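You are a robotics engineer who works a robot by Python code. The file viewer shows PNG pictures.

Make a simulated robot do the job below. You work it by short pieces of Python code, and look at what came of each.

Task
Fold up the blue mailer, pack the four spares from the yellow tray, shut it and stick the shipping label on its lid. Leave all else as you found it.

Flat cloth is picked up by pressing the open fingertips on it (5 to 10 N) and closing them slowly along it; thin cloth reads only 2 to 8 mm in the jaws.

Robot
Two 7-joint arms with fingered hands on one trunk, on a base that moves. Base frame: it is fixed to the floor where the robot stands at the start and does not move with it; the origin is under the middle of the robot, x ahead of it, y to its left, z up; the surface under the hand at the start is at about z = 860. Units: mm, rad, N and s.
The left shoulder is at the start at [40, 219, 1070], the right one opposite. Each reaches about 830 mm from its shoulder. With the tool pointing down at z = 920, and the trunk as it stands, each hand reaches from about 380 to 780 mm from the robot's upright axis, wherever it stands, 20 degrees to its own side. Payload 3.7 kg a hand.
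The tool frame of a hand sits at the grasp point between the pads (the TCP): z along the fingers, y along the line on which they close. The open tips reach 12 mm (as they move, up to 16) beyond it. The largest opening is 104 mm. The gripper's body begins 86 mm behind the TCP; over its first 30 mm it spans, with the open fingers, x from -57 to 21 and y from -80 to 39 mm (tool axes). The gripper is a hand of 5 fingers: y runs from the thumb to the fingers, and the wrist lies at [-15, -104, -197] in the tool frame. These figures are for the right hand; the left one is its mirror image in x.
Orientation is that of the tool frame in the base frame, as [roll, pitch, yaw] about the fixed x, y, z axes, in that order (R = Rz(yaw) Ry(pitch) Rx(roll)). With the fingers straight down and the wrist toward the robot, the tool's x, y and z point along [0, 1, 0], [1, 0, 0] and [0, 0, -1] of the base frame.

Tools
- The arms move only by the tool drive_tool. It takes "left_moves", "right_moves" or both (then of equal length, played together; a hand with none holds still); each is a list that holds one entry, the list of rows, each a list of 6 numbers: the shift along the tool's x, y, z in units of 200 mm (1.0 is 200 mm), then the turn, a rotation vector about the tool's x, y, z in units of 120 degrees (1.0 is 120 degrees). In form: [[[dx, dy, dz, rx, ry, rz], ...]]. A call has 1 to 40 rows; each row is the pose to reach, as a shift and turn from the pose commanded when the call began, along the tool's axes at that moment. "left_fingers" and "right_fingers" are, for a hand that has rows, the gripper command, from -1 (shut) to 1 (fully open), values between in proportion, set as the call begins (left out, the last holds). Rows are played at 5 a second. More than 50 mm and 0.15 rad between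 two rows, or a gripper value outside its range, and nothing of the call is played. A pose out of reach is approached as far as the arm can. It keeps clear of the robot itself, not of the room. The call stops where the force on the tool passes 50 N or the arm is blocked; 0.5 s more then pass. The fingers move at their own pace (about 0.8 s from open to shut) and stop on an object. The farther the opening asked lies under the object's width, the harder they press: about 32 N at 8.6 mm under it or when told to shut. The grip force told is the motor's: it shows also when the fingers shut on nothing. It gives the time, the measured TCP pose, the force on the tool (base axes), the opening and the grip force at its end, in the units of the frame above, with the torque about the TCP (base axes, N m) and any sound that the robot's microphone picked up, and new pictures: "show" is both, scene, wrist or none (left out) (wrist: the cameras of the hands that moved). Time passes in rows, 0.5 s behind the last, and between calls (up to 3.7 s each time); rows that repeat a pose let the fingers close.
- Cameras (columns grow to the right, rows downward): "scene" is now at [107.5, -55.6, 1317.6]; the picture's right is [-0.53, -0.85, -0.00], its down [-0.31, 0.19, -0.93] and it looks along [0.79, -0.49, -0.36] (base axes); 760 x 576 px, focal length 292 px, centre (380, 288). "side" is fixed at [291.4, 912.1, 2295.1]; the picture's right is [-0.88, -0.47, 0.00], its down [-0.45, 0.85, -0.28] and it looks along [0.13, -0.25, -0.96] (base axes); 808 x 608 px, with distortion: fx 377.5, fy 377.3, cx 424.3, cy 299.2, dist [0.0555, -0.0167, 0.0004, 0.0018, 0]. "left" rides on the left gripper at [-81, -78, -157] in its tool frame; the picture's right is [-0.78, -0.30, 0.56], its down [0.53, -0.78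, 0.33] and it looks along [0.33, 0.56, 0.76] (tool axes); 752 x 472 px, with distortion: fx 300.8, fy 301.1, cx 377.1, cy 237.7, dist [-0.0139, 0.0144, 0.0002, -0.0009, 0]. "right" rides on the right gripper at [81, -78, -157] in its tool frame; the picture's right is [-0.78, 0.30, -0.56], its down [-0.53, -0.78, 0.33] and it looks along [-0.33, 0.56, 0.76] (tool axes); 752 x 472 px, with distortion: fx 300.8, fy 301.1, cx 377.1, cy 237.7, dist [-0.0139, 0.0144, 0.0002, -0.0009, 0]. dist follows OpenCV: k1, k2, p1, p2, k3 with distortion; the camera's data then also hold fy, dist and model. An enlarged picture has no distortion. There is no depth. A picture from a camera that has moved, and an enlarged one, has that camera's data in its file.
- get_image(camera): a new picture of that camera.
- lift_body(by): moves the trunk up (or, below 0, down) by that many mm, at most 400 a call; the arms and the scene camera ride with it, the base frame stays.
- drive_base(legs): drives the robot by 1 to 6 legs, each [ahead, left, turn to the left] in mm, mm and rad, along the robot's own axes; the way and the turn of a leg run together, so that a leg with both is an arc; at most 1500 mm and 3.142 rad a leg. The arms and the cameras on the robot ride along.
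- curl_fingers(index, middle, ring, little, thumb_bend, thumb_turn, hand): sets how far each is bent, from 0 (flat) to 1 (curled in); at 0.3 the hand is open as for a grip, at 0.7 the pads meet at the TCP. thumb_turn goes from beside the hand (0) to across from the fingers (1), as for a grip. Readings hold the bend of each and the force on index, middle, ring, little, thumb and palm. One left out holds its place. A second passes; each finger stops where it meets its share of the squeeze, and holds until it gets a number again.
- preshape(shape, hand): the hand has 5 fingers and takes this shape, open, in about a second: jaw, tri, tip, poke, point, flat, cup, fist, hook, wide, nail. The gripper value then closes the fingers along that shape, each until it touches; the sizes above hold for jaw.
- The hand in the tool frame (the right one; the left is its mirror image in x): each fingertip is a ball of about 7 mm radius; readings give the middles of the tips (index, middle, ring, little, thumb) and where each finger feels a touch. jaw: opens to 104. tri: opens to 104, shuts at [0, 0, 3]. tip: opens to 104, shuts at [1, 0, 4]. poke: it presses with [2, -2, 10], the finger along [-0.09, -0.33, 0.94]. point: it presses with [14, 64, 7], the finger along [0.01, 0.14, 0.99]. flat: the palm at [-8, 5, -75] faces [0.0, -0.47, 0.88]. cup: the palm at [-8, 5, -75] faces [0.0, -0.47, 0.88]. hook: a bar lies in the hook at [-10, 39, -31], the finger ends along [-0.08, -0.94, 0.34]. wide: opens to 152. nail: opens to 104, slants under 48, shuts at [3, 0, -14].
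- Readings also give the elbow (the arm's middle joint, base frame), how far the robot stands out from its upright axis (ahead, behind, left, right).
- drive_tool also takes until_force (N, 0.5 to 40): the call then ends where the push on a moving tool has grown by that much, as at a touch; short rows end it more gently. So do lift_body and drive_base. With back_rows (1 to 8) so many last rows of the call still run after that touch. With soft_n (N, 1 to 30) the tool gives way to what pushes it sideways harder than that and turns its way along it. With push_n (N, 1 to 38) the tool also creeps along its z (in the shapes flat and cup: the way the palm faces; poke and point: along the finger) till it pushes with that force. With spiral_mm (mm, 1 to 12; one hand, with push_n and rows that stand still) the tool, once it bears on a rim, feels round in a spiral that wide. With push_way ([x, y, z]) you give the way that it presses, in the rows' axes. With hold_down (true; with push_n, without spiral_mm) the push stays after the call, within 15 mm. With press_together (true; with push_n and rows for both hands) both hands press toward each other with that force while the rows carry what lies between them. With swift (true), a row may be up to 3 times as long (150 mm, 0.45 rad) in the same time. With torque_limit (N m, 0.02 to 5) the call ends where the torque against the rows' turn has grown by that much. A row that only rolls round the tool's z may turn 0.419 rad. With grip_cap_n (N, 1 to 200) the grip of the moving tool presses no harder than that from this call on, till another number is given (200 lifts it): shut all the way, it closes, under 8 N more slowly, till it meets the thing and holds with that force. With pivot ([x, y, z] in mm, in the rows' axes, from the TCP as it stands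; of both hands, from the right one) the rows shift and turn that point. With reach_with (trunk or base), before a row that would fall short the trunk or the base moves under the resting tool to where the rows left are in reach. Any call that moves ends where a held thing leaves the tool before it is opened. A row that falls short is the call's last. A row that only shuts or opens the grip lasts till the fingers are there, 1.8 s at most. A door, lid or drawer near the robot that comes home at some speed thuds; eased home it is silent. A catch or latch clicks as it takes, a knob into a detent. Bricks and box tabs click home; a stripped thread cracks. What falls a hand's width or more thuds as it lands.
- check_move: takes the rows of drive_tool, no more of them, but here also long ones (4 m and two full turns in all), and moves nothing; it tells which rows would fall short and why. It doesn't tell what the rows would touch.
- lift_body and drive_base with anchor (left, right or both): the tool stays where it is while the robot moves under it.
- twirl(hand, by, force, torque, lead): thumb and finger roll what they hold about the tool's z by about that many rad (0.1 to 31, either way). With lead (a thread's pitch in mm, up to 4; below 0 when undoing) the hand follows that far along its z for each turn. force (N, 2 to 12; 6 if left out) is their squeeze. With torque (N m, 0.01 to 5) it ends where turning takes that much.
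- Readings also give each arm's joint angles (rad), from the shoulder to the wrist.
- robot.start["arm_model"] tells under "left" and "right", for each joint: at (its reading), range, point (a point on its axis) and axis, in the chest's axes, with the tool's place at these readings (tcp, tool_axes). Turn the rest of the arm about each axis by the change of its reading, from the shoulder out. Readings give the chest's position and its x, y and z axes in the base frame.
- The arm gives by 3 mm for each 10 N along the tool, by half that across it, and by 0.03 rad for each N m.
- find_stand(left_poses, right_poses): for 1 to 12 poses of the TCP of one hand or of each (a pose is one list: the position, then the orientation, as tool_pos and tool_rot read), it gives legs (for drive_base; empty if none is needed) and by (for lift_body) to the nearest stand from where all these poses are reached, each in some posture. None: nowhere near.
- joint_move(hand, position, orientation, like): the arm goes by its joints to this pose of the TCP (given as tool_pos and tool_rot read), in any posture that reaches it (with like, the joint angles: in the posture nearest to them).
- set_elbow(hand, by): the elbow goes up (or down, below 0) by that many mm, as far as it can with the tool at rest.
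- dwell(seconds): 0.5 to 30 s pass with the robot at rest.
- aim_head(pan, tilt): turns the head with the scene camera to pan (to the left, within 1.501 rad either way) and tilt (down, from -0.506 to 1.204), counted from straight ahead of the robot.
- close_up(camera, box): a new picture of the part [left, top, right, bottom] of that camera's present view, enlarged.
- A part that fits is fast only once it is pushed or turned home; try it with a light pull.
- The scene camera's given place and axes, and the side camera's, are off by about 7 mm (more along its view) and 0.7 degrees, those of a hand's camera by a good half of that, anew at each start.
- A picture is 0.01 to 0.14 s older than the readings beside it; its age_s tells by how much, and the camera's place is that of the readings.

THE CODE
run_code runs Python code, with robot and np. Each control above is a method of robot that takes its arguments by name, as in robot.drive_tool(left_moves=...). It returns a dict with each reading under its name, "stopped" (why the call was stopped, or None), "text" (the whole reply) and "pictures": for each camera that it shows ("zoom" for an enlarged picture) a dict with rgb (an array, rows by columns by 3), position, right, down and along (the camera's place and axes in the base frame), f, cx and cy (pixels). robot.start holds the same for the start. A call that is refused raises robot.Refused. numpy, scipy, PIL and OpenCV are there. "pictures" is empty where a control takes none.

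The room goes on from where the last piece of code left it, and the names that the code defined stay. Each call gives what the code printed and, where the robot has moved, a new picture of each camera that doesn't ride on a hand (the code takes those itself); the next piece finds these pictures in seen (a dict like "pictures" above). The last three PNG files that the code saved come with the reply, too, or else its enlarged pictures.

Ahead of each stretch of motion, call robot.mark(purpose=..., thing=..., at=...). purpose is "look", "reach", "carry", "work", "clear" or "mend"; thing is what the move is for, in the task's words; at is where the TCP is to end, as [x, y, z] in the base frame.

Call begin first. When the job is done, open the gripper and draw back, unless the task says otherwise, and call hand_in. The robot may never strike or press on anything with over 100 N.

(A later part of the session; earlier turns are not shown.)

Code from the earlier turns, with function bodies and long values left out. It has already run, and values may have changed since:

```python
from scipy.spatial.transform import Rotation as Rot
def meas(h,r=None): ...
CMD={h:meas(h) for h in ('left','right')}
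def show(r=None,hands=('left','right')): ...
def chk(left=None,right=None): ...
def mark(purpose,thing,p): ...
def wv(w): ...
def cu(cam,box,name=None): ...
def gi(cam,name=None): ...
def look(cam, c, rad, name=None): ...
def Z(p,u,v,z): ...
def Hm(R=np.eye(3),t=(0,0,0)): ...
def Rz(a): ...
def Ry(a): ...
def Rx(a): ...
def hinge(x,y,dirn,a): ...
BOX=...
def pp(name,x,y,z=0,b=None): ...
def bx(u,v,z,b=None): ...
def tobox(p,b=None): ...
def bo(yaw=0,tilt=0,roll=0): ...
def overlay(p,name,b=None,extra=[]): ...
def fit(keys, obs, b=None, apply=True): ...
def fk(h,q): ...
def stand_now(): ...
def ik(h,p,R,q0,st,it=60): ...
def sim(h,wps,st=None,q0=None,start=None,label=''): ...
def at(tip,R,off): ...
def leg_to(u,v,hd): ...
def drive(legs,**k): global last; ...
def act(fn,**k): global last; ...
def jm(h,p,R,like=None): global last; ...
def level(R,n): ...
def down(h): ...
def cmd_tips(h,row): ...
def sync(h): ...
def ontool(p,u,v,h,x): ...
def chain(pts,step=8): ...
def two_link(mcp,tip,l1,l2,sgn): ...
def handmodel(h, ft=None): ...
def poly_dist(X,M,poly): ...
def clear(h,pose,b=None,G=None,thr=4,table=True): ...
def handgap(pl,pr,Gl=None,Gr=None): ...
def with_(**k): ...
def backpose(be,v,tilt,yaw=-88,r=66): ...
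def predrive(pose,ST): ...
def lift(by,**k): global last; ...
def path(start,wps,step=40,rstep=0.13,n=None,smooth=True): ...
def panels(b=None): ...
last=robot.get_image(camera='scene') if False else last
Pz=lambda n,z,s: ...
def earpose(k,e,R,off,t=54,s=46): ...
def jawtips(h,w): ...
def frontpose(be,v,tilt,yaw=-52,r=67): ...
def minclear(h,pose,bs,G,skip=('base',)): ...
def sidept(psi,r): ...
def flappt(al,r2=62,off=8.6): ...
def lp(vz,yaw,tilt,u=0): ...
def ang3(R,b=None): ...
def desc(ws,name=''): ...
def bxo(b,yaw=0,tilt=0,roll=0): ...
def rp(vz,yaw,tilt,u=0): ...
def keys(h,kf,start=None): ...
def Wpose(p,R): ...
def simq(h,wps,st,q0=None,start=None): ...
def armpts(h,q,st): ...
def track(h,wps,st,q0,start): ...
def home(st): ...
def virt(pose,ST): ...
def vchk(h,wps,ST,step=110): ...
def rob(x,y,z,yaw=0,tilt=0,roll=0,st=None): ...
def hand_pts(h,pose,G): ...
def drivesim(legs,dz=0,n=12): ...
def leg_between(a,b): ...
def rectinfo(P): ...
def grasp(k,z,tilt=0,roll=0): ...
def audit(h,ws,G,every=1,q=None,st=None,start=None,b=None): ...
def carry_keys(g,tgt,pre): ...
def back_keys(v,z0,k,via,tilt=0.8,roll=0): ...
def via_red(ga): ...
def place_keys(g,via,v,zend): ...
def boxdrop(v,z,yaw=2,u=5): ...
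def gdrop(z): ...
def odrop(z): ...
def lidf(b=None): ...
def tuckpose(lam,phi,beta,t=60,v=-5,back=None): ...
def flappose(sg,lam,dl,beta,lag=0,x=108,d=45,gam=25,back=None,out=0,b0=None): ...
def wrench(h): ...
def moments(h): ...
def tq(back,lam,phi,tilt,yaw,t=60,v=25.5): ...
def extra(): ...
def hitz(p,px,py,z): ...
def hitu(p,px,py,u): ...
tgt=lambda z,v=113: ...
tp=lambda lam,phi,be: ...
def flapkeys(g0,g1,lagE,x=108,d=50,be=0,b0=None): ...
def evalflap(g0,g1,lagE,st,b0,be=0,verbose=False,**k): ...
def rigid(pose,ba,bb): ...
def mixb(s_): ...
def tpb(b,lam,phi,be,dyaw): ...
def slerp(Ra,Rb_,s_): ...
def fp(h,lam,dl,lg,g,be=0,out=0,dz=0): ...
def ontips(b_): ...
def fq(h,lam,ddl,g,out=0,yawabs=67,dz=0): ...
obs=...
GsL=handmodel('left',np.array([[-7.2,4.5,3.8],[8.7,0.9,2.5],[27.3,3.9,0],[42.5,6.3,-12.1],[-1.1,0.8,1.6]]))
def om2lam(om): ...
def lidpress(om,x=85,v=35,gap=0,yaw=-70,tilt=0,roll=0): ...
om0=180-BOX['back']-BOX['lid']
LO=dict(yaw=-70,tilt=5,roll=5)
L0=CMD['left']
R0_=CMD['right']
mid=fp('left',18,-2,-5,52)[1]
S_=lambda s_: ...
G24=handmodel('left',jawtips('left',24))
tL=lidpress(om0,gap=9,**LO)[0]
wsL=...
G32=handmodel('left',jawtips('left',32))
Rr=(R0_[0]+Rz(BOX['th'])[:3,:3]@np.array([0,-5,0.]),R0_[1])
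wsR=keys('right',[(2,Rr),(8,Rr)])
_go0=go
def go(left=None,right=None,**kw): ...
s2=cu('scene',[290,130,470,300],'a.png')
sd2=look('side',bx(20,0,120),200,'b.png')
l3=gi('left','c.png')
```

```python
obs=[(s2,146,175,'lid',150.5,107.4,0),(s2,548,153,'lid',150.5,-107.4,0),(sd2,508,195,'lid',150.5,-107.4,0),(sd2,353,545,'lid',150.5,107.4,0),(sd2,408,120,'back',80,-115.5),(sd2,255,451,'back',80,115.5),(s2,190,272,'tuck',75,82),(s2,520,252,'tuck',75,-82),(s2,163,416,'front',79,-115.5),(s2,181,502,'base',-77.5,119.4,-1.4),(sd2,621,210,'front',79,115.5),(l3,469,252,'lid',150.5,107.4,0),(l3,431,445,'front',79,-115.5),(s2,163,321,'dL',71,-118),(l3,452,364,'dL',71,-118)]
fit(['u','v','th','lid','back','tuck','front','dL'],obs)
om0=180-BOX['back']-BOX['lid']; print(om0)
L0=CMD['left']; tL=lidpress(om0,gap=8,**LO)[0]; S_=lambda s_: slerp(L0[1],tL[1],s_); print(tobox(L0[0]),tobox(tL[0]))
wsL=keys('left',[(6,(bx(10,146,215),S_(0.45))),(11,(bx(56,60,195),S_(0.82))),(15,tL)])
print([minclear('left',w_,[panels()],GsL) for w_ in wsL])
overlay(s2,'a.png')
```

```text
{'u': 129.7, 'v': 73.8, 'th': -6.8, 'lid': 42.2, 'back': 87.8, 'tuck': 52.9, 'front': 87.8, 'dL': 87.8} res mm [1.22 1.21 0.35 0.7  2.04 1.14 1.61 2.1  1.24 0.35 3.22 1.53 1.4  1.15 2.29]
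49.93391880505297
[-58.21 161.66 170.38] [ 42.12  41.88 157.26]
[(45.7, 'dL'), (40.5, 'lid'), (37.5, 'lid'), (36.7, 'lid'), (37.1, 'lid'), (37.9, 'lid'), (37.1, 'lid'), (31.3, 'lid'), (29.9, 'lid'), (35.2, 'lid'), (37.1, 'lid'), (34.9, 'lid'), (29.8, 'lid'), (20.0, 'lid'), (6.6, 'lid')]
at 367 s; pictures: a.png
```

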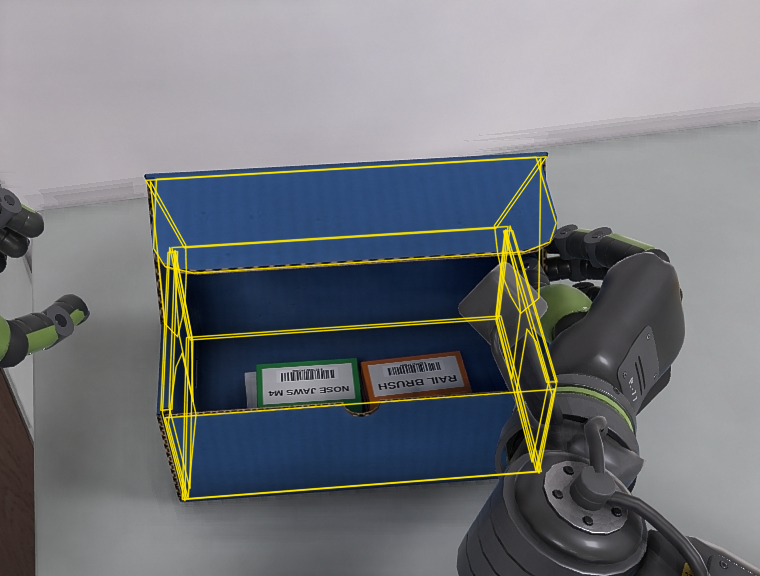

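```python
tL=lidpress(om0,gap=1.5,**LO)[0]
wsL=keys('left',[(6,(bx(10,146,215),S_(0.45))),(11,(bx(56,56,190),S_(0.84))),(14,lidpress(om0,gap=9,**LO)[0]),(16,tL)])
mark('reach','blue mailer lid',tL[0])
go(left=wsL,lf=-1,grip_cap_n=25); print(extra()); show(hands=['right'])
def lidtips(h,b_=None,pn='lid'):
    p_,R_=meas(h); M=panels(b_)[pn][0]
    print(h,pn,np.round([(np.linalg.inv(M)@np.r_[p_+R_@np.array(t),1])[:3] for t in last[h+'_fingertips']],1).tolist())
lidtips('left')
l3=gi('left'); overlay(l3,'c.png')
```

```text
t 370.7 stopped: None chest z 1179.1 []
  left p [ 172.54  110.1  1016.  ] err [ 0.79 -0.9   0.41] 0.2 F [-0.47  0.2   0.1 ] w 0.1 elbow [ -66.68  432.13 1185.6 ] ff [0.0, 0.0, 0.0, 0.0, 0.1, 0.0]
     q [1.585, 0.41, -1.503, 1.051, 1.857, -0.965, -0.606]
  TEXT: left joints allow a turn about the tool's z of: [0.524, -2.618]
[]
t 370.7 stopped: None chest z 1179.1 []
  right p [ 88.47 -31.16 996.9 ] err [1.3  0.79 1.23] 0.2 F [ 0.25 -0.26  0.6 ] w 0.0 elbow [-313.72 -183.38  953.9 ] ff [4.7, 0.2, 0.0, 0.0, 5.7, 0.1]
     q [0.67, 0.408, -1.037, 1.892, -0.623, -1.438, 2.475]
  TEXT: left joints allow a turn about the tool's z of: [0.524, -2.618]
left lid [[84.2, 34.7, -10.3], [75.5, 41.7, -22.8], [69.0, 46.0, -37.0], [70.6, 50.1, -56.4], [83.6, 40.1, -15.1]]
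at 371 s; pictures: scene, side, c.png
```

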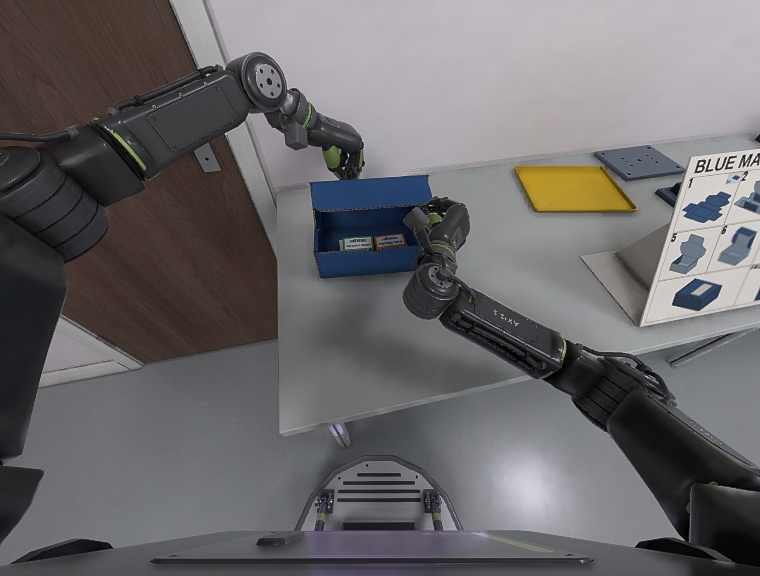

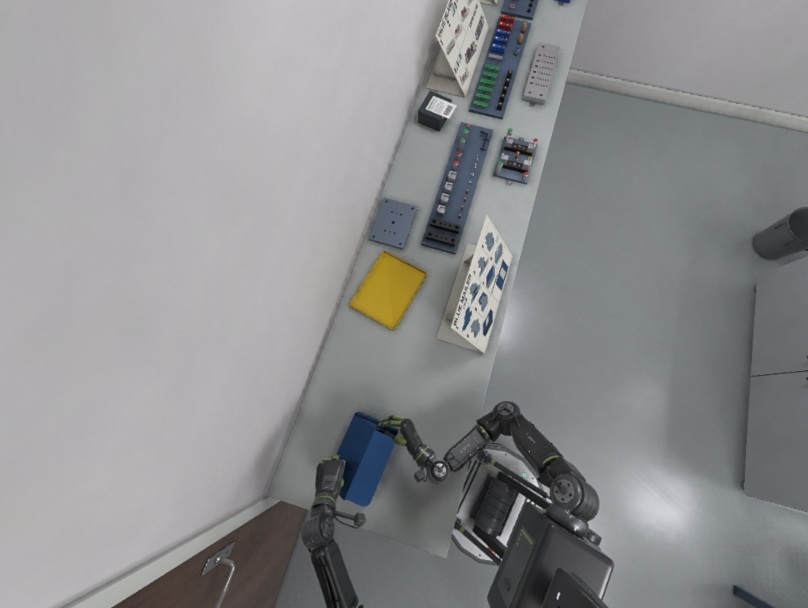

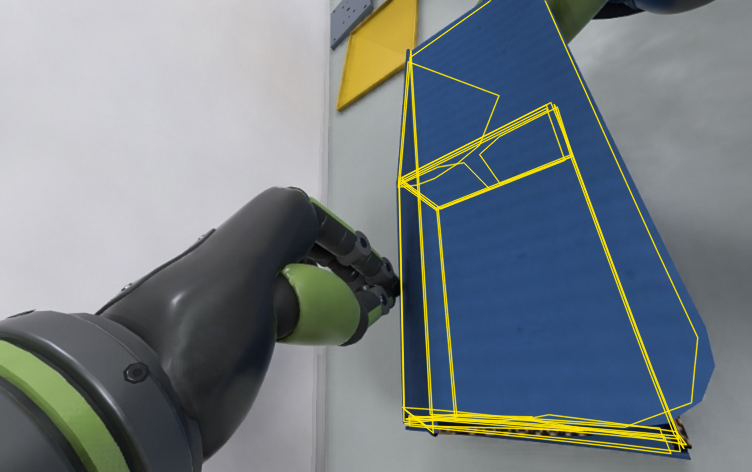

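```python
tipRs=np.array([7.2,4.5,3.8]); tipL=np.array(last['left_fingertips'][0],float)
GsR=handmodel('right',np.array([[7.2,4.5,3.8],[-8.7,0.9,2.5],[-27.3,3.9,0],[-42.5,6.3,-12.1],[1.1,0.8,1.6]]))
def tuckpush(om,phi,tilt,t=50,v=18,gap=0,yaw=0):
    b_=with_(lid=om2lam(om),tuck=phi); return at(pp('tuck',t,v,-7-gap,b_),bo(yaw,tilt),tipRs),b_
R0_=CMD['right']; tR=tuckpush(om0,53,28,gap=6)[0]; S_=lambda s_: slerp(R0_[1],tR[1],s_)
print(tobox(R0_[0]),tobox(tR[0]),np.degrees(Rot.from_matrix(tR[1]@R0_[1].T).magnitude()))
wsR=keys('right',[(2,(bx(-33,-108,133),S_(0.01))),(5,(bx(-78,-122,140),S_(0.1))),(8,(bx(-112,-140,185),S_(0.35))),(12,(bx(-98,-60,240),S_(0.75))),(15,(bx(-72,5,222),S_(0.97))),(17,tR)])
G32R=handmodel('right',jawtips('right',32))
audit('right',wsR[:7],G32R); audit('right',wsR[7:],GsR)
print([handgap(CMD['left'],w_,GsL,GsR)[0] for w_ in wsR])
CL=[(om0,53,28),(46,68,36),(40,87,47),(33,103,55),(29,104,56),(24,102,56)]
for om,phi,tl in CL:
    pr,b_=tuckpush(om,phi,tl); pl=lidpress(om,**LO)[0]; q,e1_,e2_,J=ik('right',*pr,last['right_joint angles'],stand_now())
    print(om,phi,tobox(pr[0]).round(0),'tip',tobox(pp('tuck',75,0,0,b_)).round(1),handgap(pl,pr,GsL,GsR),clear('right',pr,b_,GsR,10),q.round(2),J[3].round(0))
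print('front inner top',tobox(pp('front',79,0,2.8)))
```

```text
[ -29.69 -110.08  132.87] [-72.72  10.8  205.27] 78.4275136610231
 1 [ 86. -30. 996.] hand-box 11 dR arm-box 54 hand-card 319 arm-card 196  m 0.52/7 e0 elbow [-311. -183.  953.]
 2 [ 84. -29. 996.] hand-box 10 dR arm-box 56 hand-card 319 arm-card 195  m 0.53/7 e0 elbow [-312. -184.  954.]
 3 [ 74. -31. 997.] hand-box 11 dR arm-box 65 hand-card 314 arm-card 193  m 0.56/7 e0 elbow [-318. -191.  954.]
 4 [ 55. -34. 999.] hand-box 15 dR arm-box 82 hand-card 305 arm-card 190  m 0.48/4 e0 elbow [-329. -204.  956.]
 5 [  38.  -38. 1003.] hand-box 29 dR arm-box 98 hand-card 295 arm-card 188  m 0.40/4 e0 elbow [-338. -217.  961.]
 6 [  22.  -43. 1013.] hand-box 43 tuck arm-box 112 hand-card 285 arm-card 185  m 0.32/4 e0 elbow [-345. -234.  972.]
 7 [   8.  -49. 1031.] hand-box 42 tuck arm-box 128 hand-card 274 arm-card 183  m 0.22/4 e0 elbow [-348. -254.  991.]
 1 [   2.  -52. 1048.] hand-box 37 tuck arm-box 138 hand-card 269 arm-card 182  m 0.16/4 e0 elbow [-345. -267. 1010.]
 2 [   4.  -43. 1064.] hand-box 31 tuck arm-box 139 hand-card 277 arm-card 176  m 0.15/4 e0 elbow [-328. -269. 1027.]
 3 [  10.  -23. 1082.] hand-box 29 tuck arm-box 140 hand-card 298 arm-card 167  m 0.17/4 e0 elbow [-299. -259. 1044.]
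 4 [  17.    3. 1097.] hand-box 34 tuck arm-box 141 hand-card 325 arm-card 163  m 0.22/4 e0 elbow [-267. -241. 1062.]
 5 [  25.   26. 1103.] hand-box 37 tuck arm-box 141 hand-card 353 arm-card 167  m 0.29/4 e0 elbow [-243. -224. 1078.]
 6 [  37.   50. 1100.] hand-box 35 tuck arm-box 134 hand-card 383 arm-card 175  m 0.31/6 e0 elbow [-224. -204. 1089.]
 7 [  52.   74. 1093.] hand-box 28 tuck arm-box 123 hand-card 413 arm-card 187  m 0.33/6 e0 elbow [-207. -183. 1099.]
 8 [  59.   87. 1085.] hand-box 21 tuck arm-box 115 hand-card 431 arm-card 195  m 0.34/6 e0 elbow [-199. -171. 1103.]
 9 [  59.   91. 1077.] hand-box 13 tuck arm-box 110 hand-card 436 arm-card 197  m 0.35/6 e0 elbow [-198. -168. 1102.]
10 [  59.   93. 1068.] hand-box 4 tuck arm-box 104 hand-card 438 arm-card 197  m 0.36/6 e0 elbow [-199. -168. 1098.]
[133, 134, 142, 156, 169, 179, 188, 190, 179, 160, 139, 121, 101, 73, 55, 49, 48]
49.93391880505297 53 [-72.  11. 199.] tip [-91.2   0.  189.7] (48, 'camera', 'palm') ['index-tuck -1', 'middle-tuck -2', 'ring-tuck 2', 'thumb-tuck -1'] [ 1.25  0.29 -1.21  1.96  0.25 -1.64  1.22] [-201. -167. 1091.]
46 68 [-79.  11. 175.] tip [-93.6   0.  158.7] (57, 'camera', 'index') ['index-tuck -1', 'middle-tuck -1', 'ring-tuck 2', 'thumb-tuck -0'] [ 1.15  0.32 -1.3   2.03 -0.01 -1.6   1.29] [-216. -172. 1060.]
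40 87 [-80.  11. 143.] tip [-85.9   0.  120.4] (77, 'camera', 'index') ['index-tuck -1', 'middle-tuck -0', 'ring-tuck 2', 'thumb-tuck 1'] [ 1.02  0.35 -1.42  2.02 -0.37 -1.51  1.39] [-239. -176. 1024.]
33 103 [-75.  11. 114.] tip [-71.3  -0.   90. ] (70, 'index', 'index') ['index-tuck -1', 'middle-tuck 1', 'ring-tuck 2', 'thumb-tuck 2'] [ 0.93  0.36 -1.5   1.93 -0.64 -1.43  1.52] [-255. -174. 1000.]
29 104 [-76.  11. 103.] tip [-70.5  -0.   79.1] (70, 'index', 'index') ['index-tuck -1', 'middle-tuck 1', 'ring-tuck 2', 'thumb-tuck 2'] [ 0.9   0.36 -1.51  1.91 -0.69 -1.42  1.55] [-260. -173.  994.]
24 102 [-80.  11.  91.] tip [-72.6  -0.   66.4] (71, 'index', 'index') ['index-front 8', 'index-tuck -1', 'middle-front 5', 'middle-tuck 1', 'ring-front 8', 'ring-tuck 2', 'thumb-front 2', 'thumb-tuck 2'] [ 0.88  0.36 -1.53  1.89 -0.73 -1.42  1.57] [-264. -172.  988.]
front inner top [-77.7    0.    77.65]
at 371 s; pictures: none, as the robot has not moved
```

```python
tR=tuckpush(om0+1,53,28,gap=6)[0]
wsR=keys('right',[(2,(bx(-33,-109,133),S_(0.01))),(5,(bx(-76,-124,140),S_(0.1))),(8,(bx(-98,-146,185),S_(0.35))),(12,(bx(-88,-62,238),S_(0.75))),(15,(bx(-72,4,224),S_(0.97))),(17,tR)])
print([minclear('right',w_,[panels()],G32R if i<8 else GsR)[0] for i,w_ in enumerate(wsR)])
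chk(right=wsR)
mark('reach','blue mailer tuck flap',tR[0])
go(right=wsR[:6],rf=wv(32)); print(extra())
if not last['stopped']:
    go(right=wsR[6:],rf=-1,grip_cap_n=25); print(extra())
show(hands=['left'])
lidtips('left'); lidtips('right',pn='tuck')
l3=gi('left'); overlay(l3,'a.png'); r3=gi('right'); overlay(r3,'b.png')
sd2=look('side',bx(0,0,120),200); overlay(sd2,'c.png')
```

```text
[11.3, 11.3, 9.7, 13.9, 26.8, 40.2, 38.4, 36.2, 30.4, 25.9, 29.5, 34.0, 33.7, 28.7, 22.6, 15.5, 6.6]
every row is in reach
right fingertips at the last pose, as now bent (base frame): [[352.0, 1161.0, 1071.0], [351.0, 1144.0, 1070.0], [348.0, 1126.0, 1073.0], [343.0, 1111.0, 1084.0], [338.0, 1154.0, 1064.0]]
t 372.4 stopped: None chest z 1180.0 []
  right p [  28.86  -49.41 1013.1 ] err [ 0.22 -2.02 -0.11] 0.2 F [0.22 0.57 0.2 ] w 31.5 elbow [-344.96 -234.97  974.  ] ff [0.1, 0.1, 0.0, 0.0, 0.0, 0.0]
     q [0.654, 0.62, -1.051, 2.183, -0.506, -1.484, 2.257]
  TEXT: right joints allow a turn about the tool's z of: [1.396, -3.142]
[]
t 375.1 stopped: None chest z 1178.8 []
  right p [  59.86   92.65 1070.6 ] err [-1.09 -0.32 -0.15] 0.3 F [-1.12 -0.48  1.5 ] w 0.0 elbow [-199.74 -169.98 1103.5 ] ff [0.0, 0.1, 0.0, 0.0, 0.0, 0.0]
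     q [1.297, 0.29, -1.222, 1.967, 0.278, -1.66, 1.236]
  TEXT: right joints allow a turn about the tool's z of: [0.524, -4.014]
[]
t 375.1 stopped: None chest z 1178.8 []
  left p [ 172.87  110.24 1015.5 ] err [ 1.12 -0.77 -0.09] 0.2 F [ 0.27 -0.67  0.  ] w 0.1 elbow [ -64.01  434.64 1184.9 ] ff [0.1, 0.0, 0.0, 0.0, 0.0, 0.0]
     q [1.587, 0.41, -1.503, 1.051, 1.859, -0.969, -0.606]
  TEXT: right joints allow a turn about the tool's z of: [0.524, -4.014]
left lid [[84.8, 39.5, -9.2], [74.7, 41.7, -22.9], [68.4, 46.1, -36.9], [70.0, 50.3, -56.3], [82.6, 33.5, -20.5]]
right tuck [[49.0, 15.0, -14.4], [51.9, -1.2, -14.7], [50.4, -17.9, -18.5], [54.8, -32.7, -30.3], [54.5, 8.7, -17.2]]
at 375 s; pictures: scene, side, a.png, b.png, c.png
```

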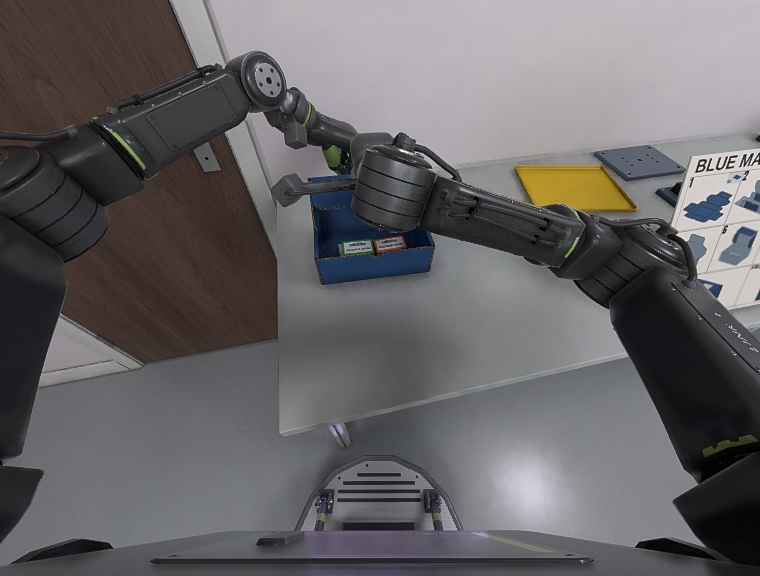

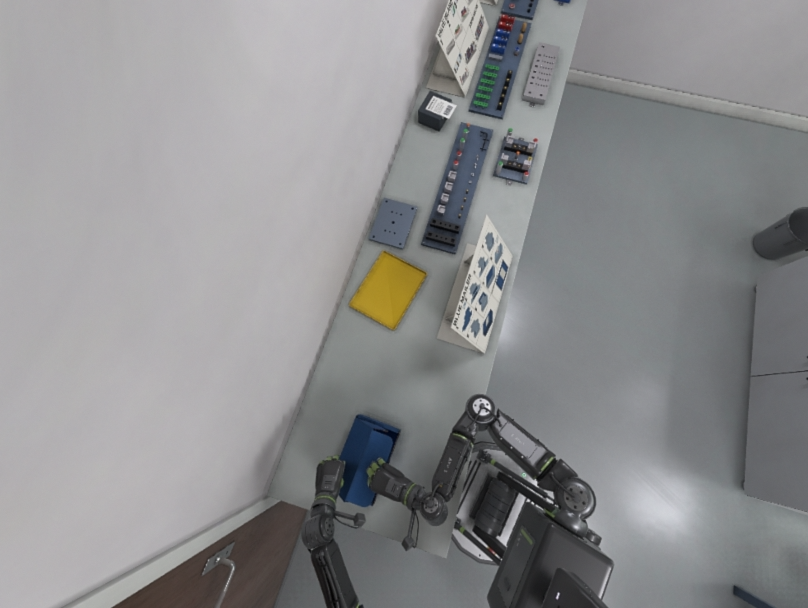

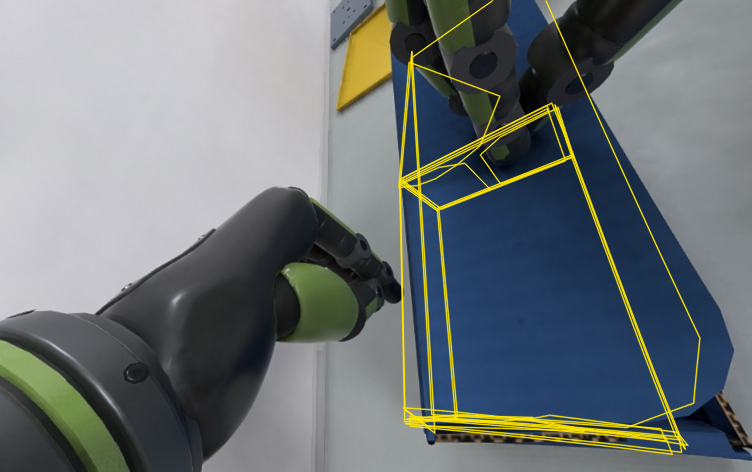

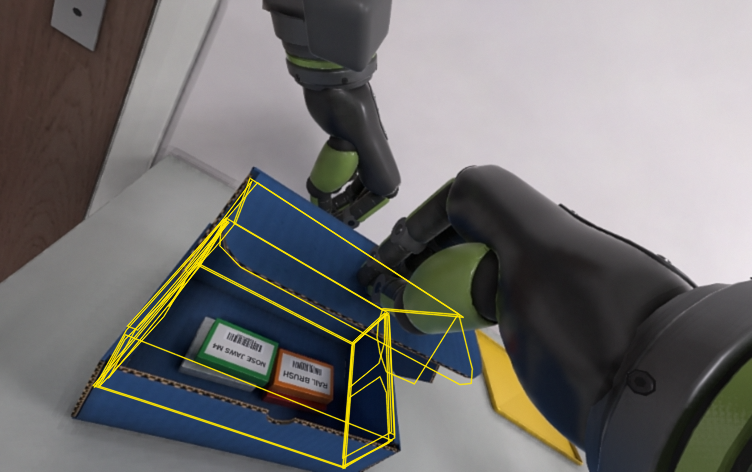

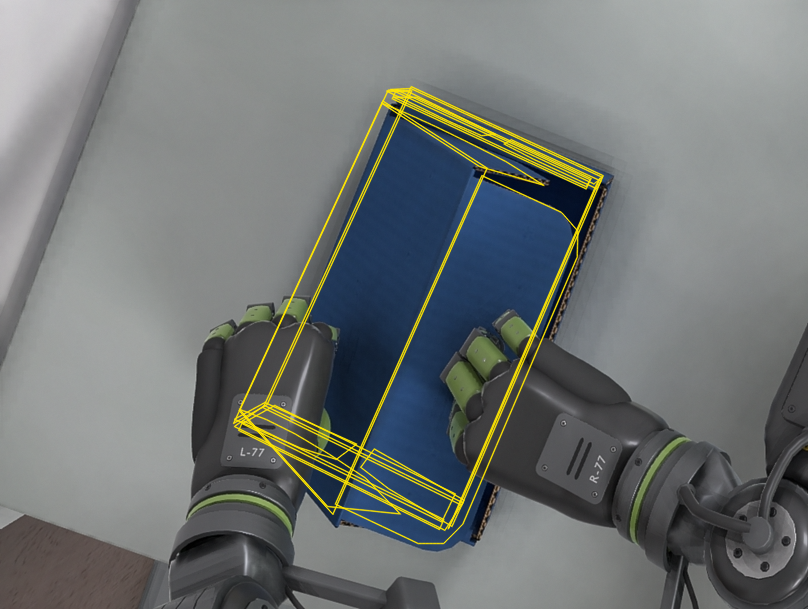

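```python
s2=cu('scene',[290,150,470,300],'a.png')
sd2=look('side',bx(-10,0,120),180,'b.png')
r3=cu('right',[50,150,490,472],'c.png')
```

```text
at 375 s; pictures: a.png, b.png, c.png
```

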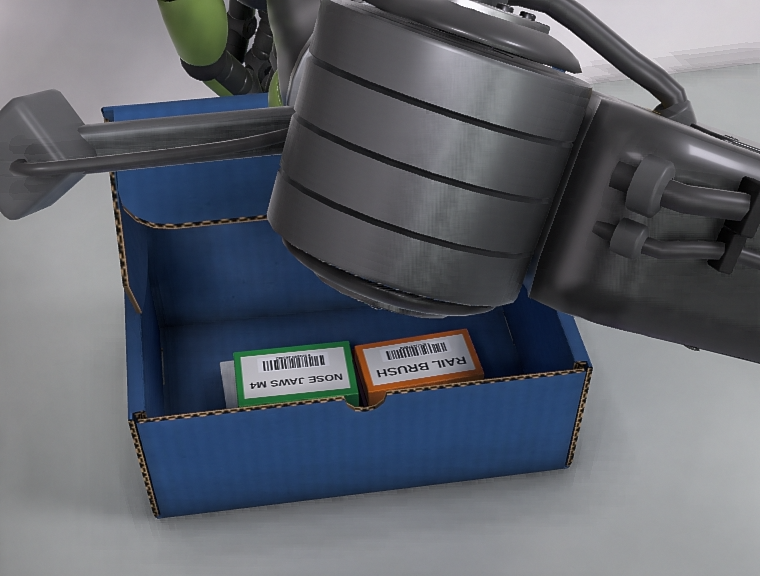

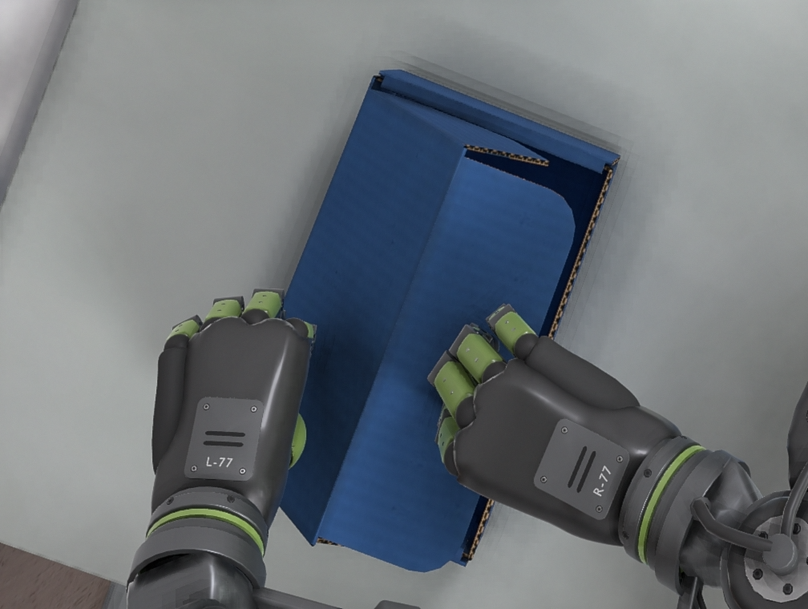

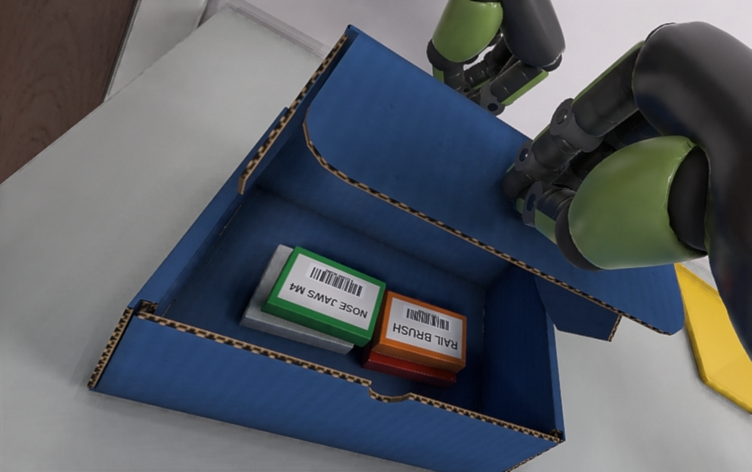

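```python
obs=[(s2,103,107,'lid',150.5,107.4,0),(sd2,464,146,'lid',150.5,-107.4,0),(sd2,313,545,'lid',150.5,107.4,0),(sd2,372,79,'back',80,-115.5),(s2,158,225,'tuck',75,82),(s2,136,421,'front',79,-115.5),(s2,586,369,'front',79,115.5),(s2,156,518,'base',-77.5,119.4,-1.4),(s2,570,467,'base',-77.5,-119.4,-1.4),(sd2,612,167,'front',79,115.5),(sd2,469,560,'front',79,-115.5),
 (r3,351,25,'lid',150.5,107.4,0),(r3,136,314,'front',79,-115.5),(r3,561,441,'front',79,115.5),(r3,332,172,'tuck',75,82),(r3,243,180,'dL',71,-118),(sd2,547,164,'dR',71,118),(r3,620,315,'dR',71,118),(r3,611,340,'dR',71,66)]
fit(['u','v','th','lid','back','tuck','front','dL','dR'],obs)
om0=180-BOX['back']-BOX['lid']; print(om0)
lidtips('left'); lidtips('right',pn='tuck')
overlay(r3,'c.png')
s3=look('scene',bx(20,112,95),45,'a.png'); sd3=look('side',bx(40,-110,90),60,'b.png')
```

```text
{'u': 116.2, 'v': 78.5, 'th': -2.8, 'lid': 25.6, 'back': 93.9, 'tuck': 72.4, 'front': 87.8, 'dL': 88.8, 'dR': 76.5} res mm [ 4.06  3.17  2.16  8.28  5.14  2.58  0.81  1.71  0.93  1.42  1.93  4.77  1.31  4.3   2.07  4.22 12.37 13.81 24.53]
60.590467132335256
left lid [[72.9, 33.1, -15.1], [65.5, 34.1, -30.5], [61.7, 37.5, -45.6], [66.8, 40.7, -64.6], [73.1, 26.5, -26.2]]
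right tuck [[49.0, 15.6, -6.2], [53.0, -0.4, -7.1], [52.1, -17.2, -10.9], [55.6, -31.5, -23.5], [54.5, 9.7, -9.8]]
at 375 s; pictures: c.png, a.png, b.png
```

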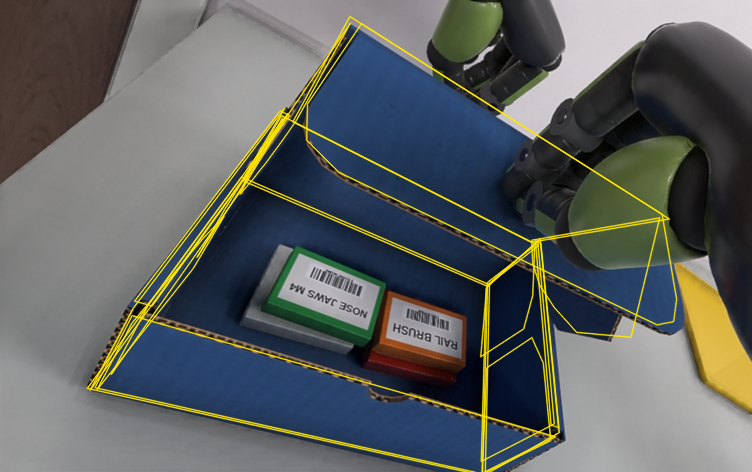

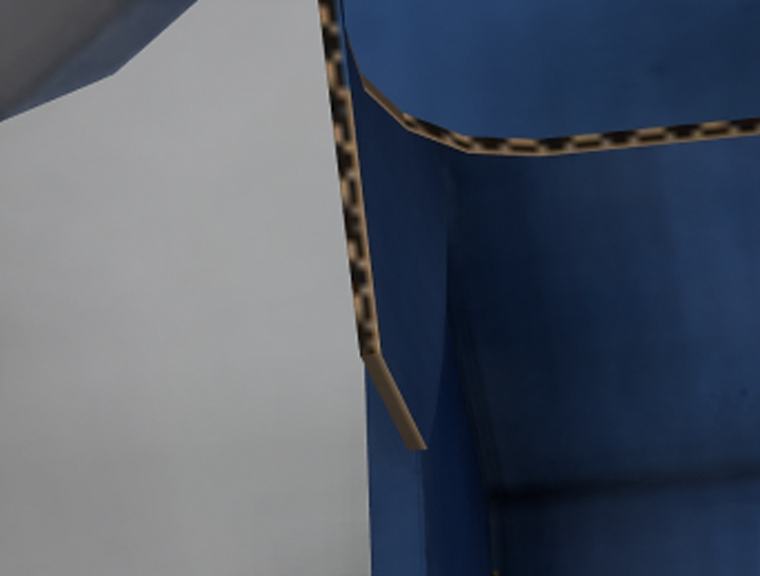

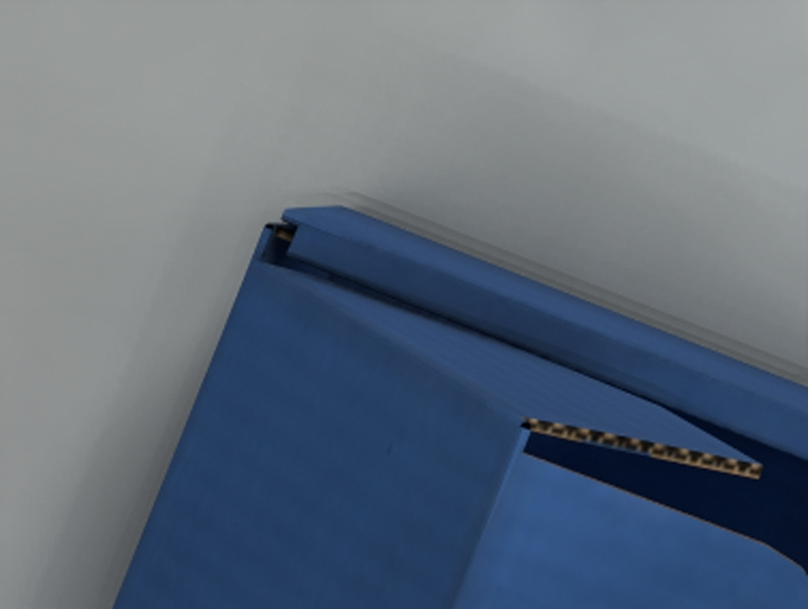

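```python
obs=obs[:-2]+[(r3,611,340,'dR',71,118),(r3,557,329,'dR',71,66),(s3,367,354,'dL',71,-118),(s3,421,448,'dL',71,-66),(sd3,761,470,'dR',71,118),(sd3,667,408,'dR',71,66,0)]
fit(['u','v','th','lid','back','tuck','front','dL','dR'],obs,b=with_(back=88,lid=35,tuck=58,dR=86))
om0=180-BOX['back']-BOX['lid']; print(om0)
lidtips('left'); lidtips('right',pn='tuck')
overlay(r3,'c.png'); overlay(sd2,'b.png')
```

```text
{'u': 116.6, 'v': 78.0, 'th': -3.4, 'lid': 33.3, 'back': 89.8, 'tuck': 63.2, 'front': 87.5, 'dL': 87.6, 'dR': 86.4} res mm [1.23 1.19 0.21 3.93 4.59 1.64 1.38 0.47 0.26 1.   1.08 2.04 1.41 4.   1.93 1.96 0.98 2.   0.59 1.29 0.24 0.33 1.81]
56.89431293551624
left lid [[75.2, 34.1, -14.3], [66.7, 35.3, -29.1], [62.1, 38.9, -44.0], [65.9, 42.2, -63.2], [74.6, 27.6, -25.4]]
right tuck [[46.8, 15.5, -6.1], [50.7, -0.5, -6.7], [50.0, -17.3, -10.5], [54.6, -31.6, -22.7], [52.5, 9.6, -9.2]]
at 375 s; pictures: c.png, b.png
```

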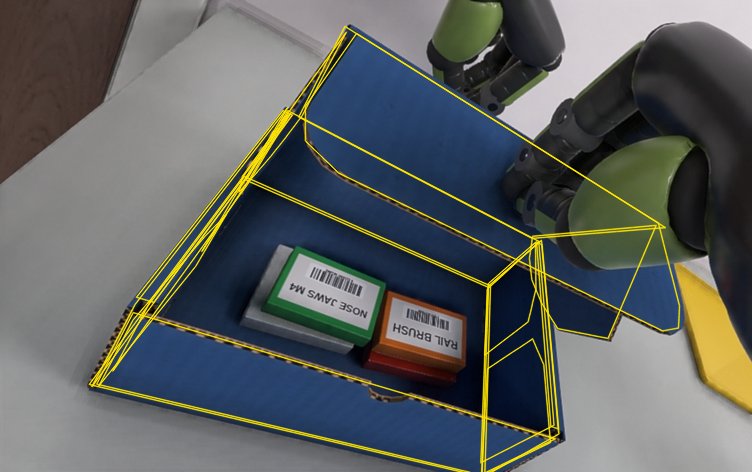

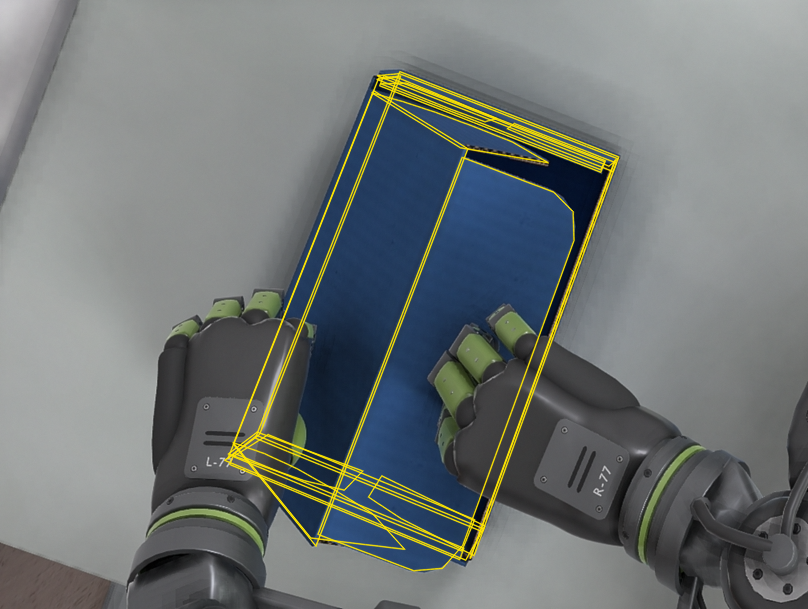

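```python
obs2=[o for o in obs if not(o[3]=='tuck')]+[(s3,500,148,'tuck',75,82),(r3,340,177,'tuck',75,80)]
obs2=[o if o[3]!='back' else (sd3,266,228,'back',80,-115.5,0) for o in obs2]
fit(['u','v','th','lid','back','tuck','front','dL','dR','z','ry'],obs2,apply=False)
fit(['u','v','th','lid','back','tuck','front','dL','dR'],obs2)
om0=180-BOX['back']-BOX['lid']; print(om0)
lidtips('left'); lidtips('right',pn='tuck')
print(tobox(pp('lid',0,0,0)),tobox(pp('front',79,0,2.8)),ang3(CMD['left'][1]),ang3(CMD['right'][1]))
```

```text
{'u': 114.5, 'v': 77.9, 'th': -3.4, 'lid': 34.4, 'back': 89.7, 'tuck': 64.3, 'front': 87.2, 'dL': 87.4, 'dR': 86.6, 'z': 1.5, 'ry': 1.1} res mm [0.98 1.19 0.34 2.33 0.57 0.28 0.47 1.22 1.31 1.14 1.8  1.55 1.95 1.98 0.98 1.73 0.53 1.35 0.22 0.1  1.41 2.84 1.05]
{'u': 116.6, 'v': 77.6, 'th': -3.4, 'lid': 32.8, 'back': 90.1, 'tuck': 64.3, 'front': 87.5, 'dL': 87.4, 'dR': 86.7} res mm [0.91 1.13 0.32 2.42 1.76 1.21 0.36 0.37 0.7  1.37 1.69 1.13 3.77 1.99 0.99 1.75 0.48 1.36 0.22 0.09 1.39 2.94 1.12]
57.068249374452435
left lid [[75.0, 34.4, -14.4], [66.6, 35.6, -29.3], [61.9, 39.2, -44.2], [65.9, 42.5, -63.4], [74.4, 27.9, -25.5]]
right tuck [[46.7, 15.8, -6.6], [50.6, -0.2, -7.2], [49.8, -17.0, -11.0], [54.1, -31.3, -23.2], [52.4, 9.9, -9.8]]
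[77.32  0.   78.6 ] [-78.17   0.    77.65] [-73.8   -4.99   5.03] [ -3.4  -28.01   0.02]
at 375 s; pictures: none, as the robot has not moved
```

```python
tipL=np.array(last['left_fingertips'][0],float); tipRs=np.array(last['right_fingertips'][0],float)
LO=dict(yaw=-72,tilt=5,roll=5,x=80,v=30)
CL=[(3,53,69,32),(6,47,80,40),(9,40,94,49),(12,34,106,55)]
wsL=keys('left',[(r_,lidpress(om,gap=-0.5,**LO)[0]) for r_,om,ph,tl in CL])
wsR=keys('right',[(r_,tuckpush(om,ph,tl,t=48,v=15.5,gap=-0.5)[0]) for r_,om,ph,tl in CL])
print([handgap(a,b_,handmodel('left'),handmodel('right'))[0] for a,b_ in zip(wsL,wsR)])
mark('work','blue mailer tuck flap',wsR[-1][0])
go(left=wsL,right=wsR); print(extra())
b_=with_(lid=om2lam(34),tuck=105)
lidtips('left',b_); lidtips('right',b_,'tuck')
s2=cu('scene',[290,150,470,300],'a.png')
sd2=look('side',bx(-10,0,120),180,'b.png')
r3=cu('right',[50,150,490,472],'c.png'); l3=gi('left')
```

```text
[45, 44, 44, 47, 51, 55, 61, 68, 74, 76, 73, 71]
t 377.9 stopped: None chest z 1180.4 []
  left p [139.43 107.64 995.7 ] err [ 0.71 -0.08  0.86] 0.4 F [0.93 0.52 0.5 ] w 0.1 elbow [ -70.03  460.52 1185.3 ] ff [0.0, 0.1, 0.0, 0.1, 0.0, 0.1]
     q [1.576, 0.489, -1.567, 1.267, 1.775, -0.864, -0.428]
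  right p [ 42.74  92.86 982.  ] err [-0.28 -0.22  0.82] 0.4 F [-2.42 -0.82  1.9 ] w 0.0 elbow [-250.86 -194.   1023.1 ] ff [0.0, 0.0, 0.0, 0.1, 0.1, 0.0]
     q [1.007, 0.41, -1.588, 2.012, -0.606, -1.443, 1.569]
  TEXT: left joints allow a turn about the tool's z of: [0.873, -2.793] | right joints allow a turn about the tool's z of: [1.571, -2.094]
[]
left lid [[79.8, 29.7, -7.7], [65.8, 32.6, -19.1], [56.2, 35.1, -29.8], [52.3, 38.7, -49.1], [75.4, 24.0, -19.4]]
right tuck [[47.2, 18.1, -6.4], [48.6, -1.6, -8.4], [45.7, -17.5, -9.9], [41.0, -32.3, -21.6], [48.3, 9.6, -11.2]]
at 379 s; pictures: scene, side, a.png, b.png, c.png
```

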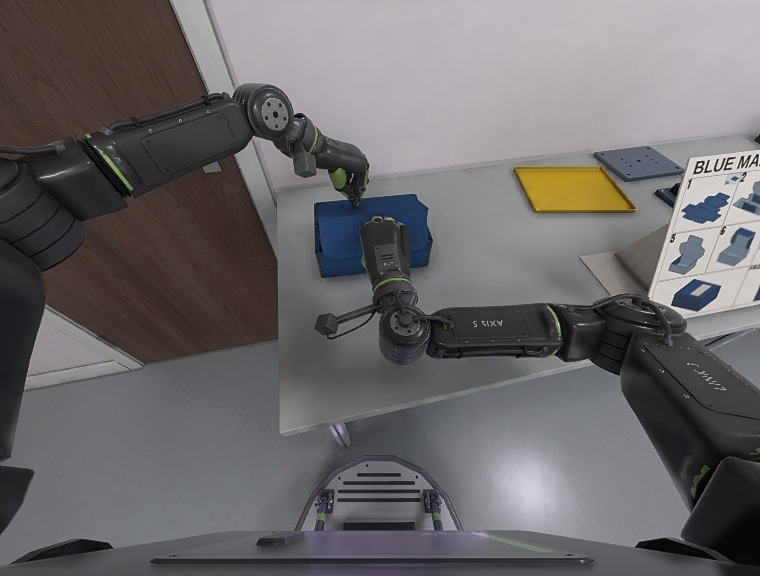

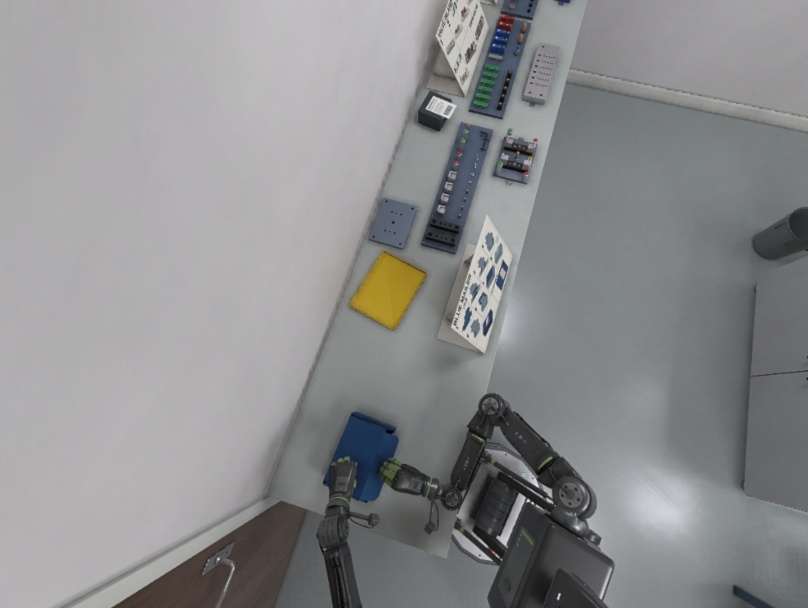

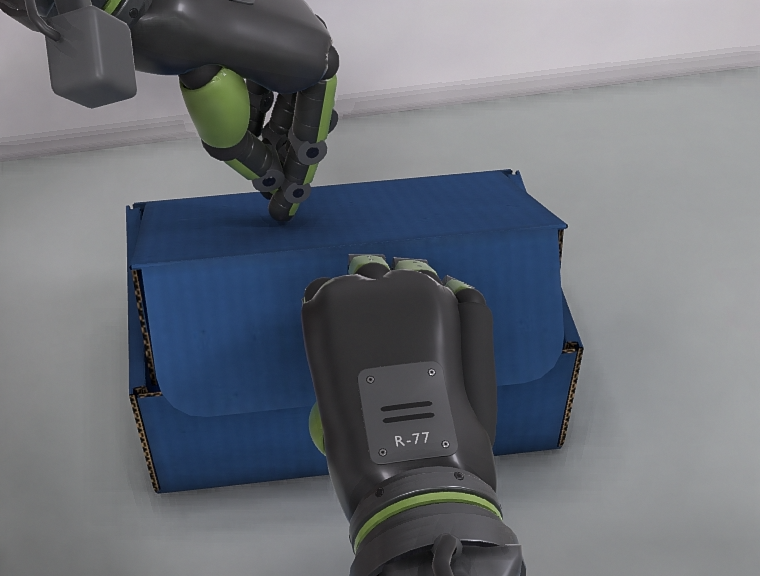

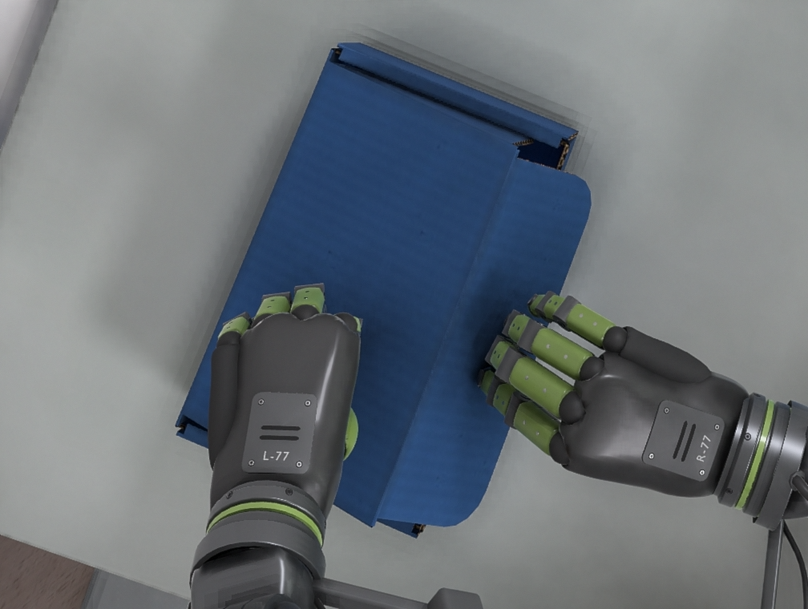

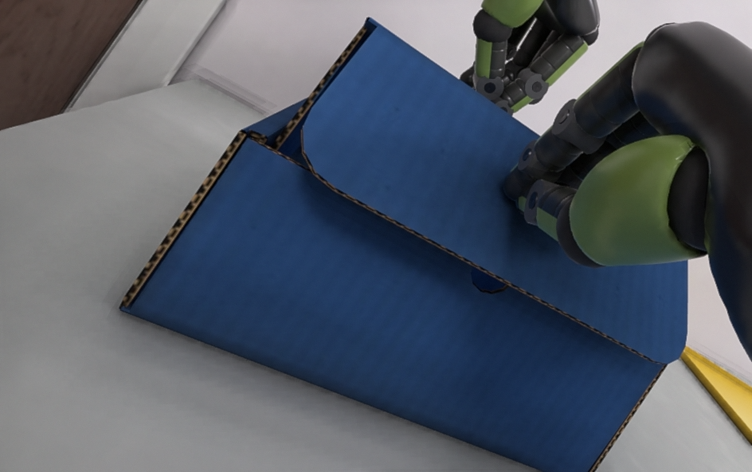

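```python
obs=[(s2,131,266,'lid',150.5,107.4,0),(s2,567,226,'lid',150.5,-107.4,0),(sd2,517,147,'lid',150.5,-107.4,0),(sd2,374,527,'lid',150.5,107.4,0),(sd2,332,50,'back',80,-115.5,0),(sd2,177,424,'back',80,115.5,0),(s2,135,395,'front',79,-115.5),(s2,579,349,'front',79,115.5),(s2,157,493,'base',-77.5,119.4,-1.4),(s2,561,448,'base',-77.5,-119.4,-1.4),(sd2,570,143,'front',79,115.5),(sd2,421,533,'front',79,-115.5),
 (r3,368,18,'lid',150.5,107.4,0),(r3,247,133,'front',79,-115.5),(r3,120,308,'base',-77.5,119.4,-1.4),(r3,330,186,'tuck',75,82),(s2,205,416,'tuck',75,82,0),(sd2,590,203,'tuck',75,-82,0),(s2,135,204,'back',80,115.5,0),(s2,512,171,'back',80,-115.5,0)]
fit(['u','v','th','lid','back','tuck','front'],obs,b=with_(u=138,lid=63,tuck=80))
om0=180-BOX['back']-BOX['lid']; print(om0)
lidtips('left'); lidtips('right',pn='tuck')
print('H',tobox(pp('lid',0,0,0)),'F',tobox(pp('front',79,0,2.8)),'tip',tobox(pp('tuck',75,0,0)))
overlay(s2,'a.png'); overlay(l3,'b.png')
```

```text
{'u': 135.4, 'v': 74.6, 'th': -4.1, 'lid': 65.7, 'back': 88.7, 'tuck': 74.9, 'front': 87.8} res mm [0.42 1.08 0.79 1.3  1.66 0.54 2.53 1.59 0.07 1.57 1.11 2.21 0.59 3.82 1.3  1.34 0.44 6.5  0.69 0.74]
25.543813926477867
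left lid [[97.1, 31.6, -10.2], [81.6, 34.8, -19.4], [70.5, 37.4, -28.6], [63.9, 41.1, -47.0], [90.9, 26.0, -21.1]]
right tuck [[38.2, 19.0, -8.8], [40.1, -0.7, -10.0], [37.8, -16.6, -12.3], [37.7, -31.5, -24.8], [40.9, 10.4, -12.8]]
H [79.29  0.   78.58] F [-77.77  -0.    77.65] tip [-105.33    0.     86.55]
at 379 s; pictures: a.png, b.png
```

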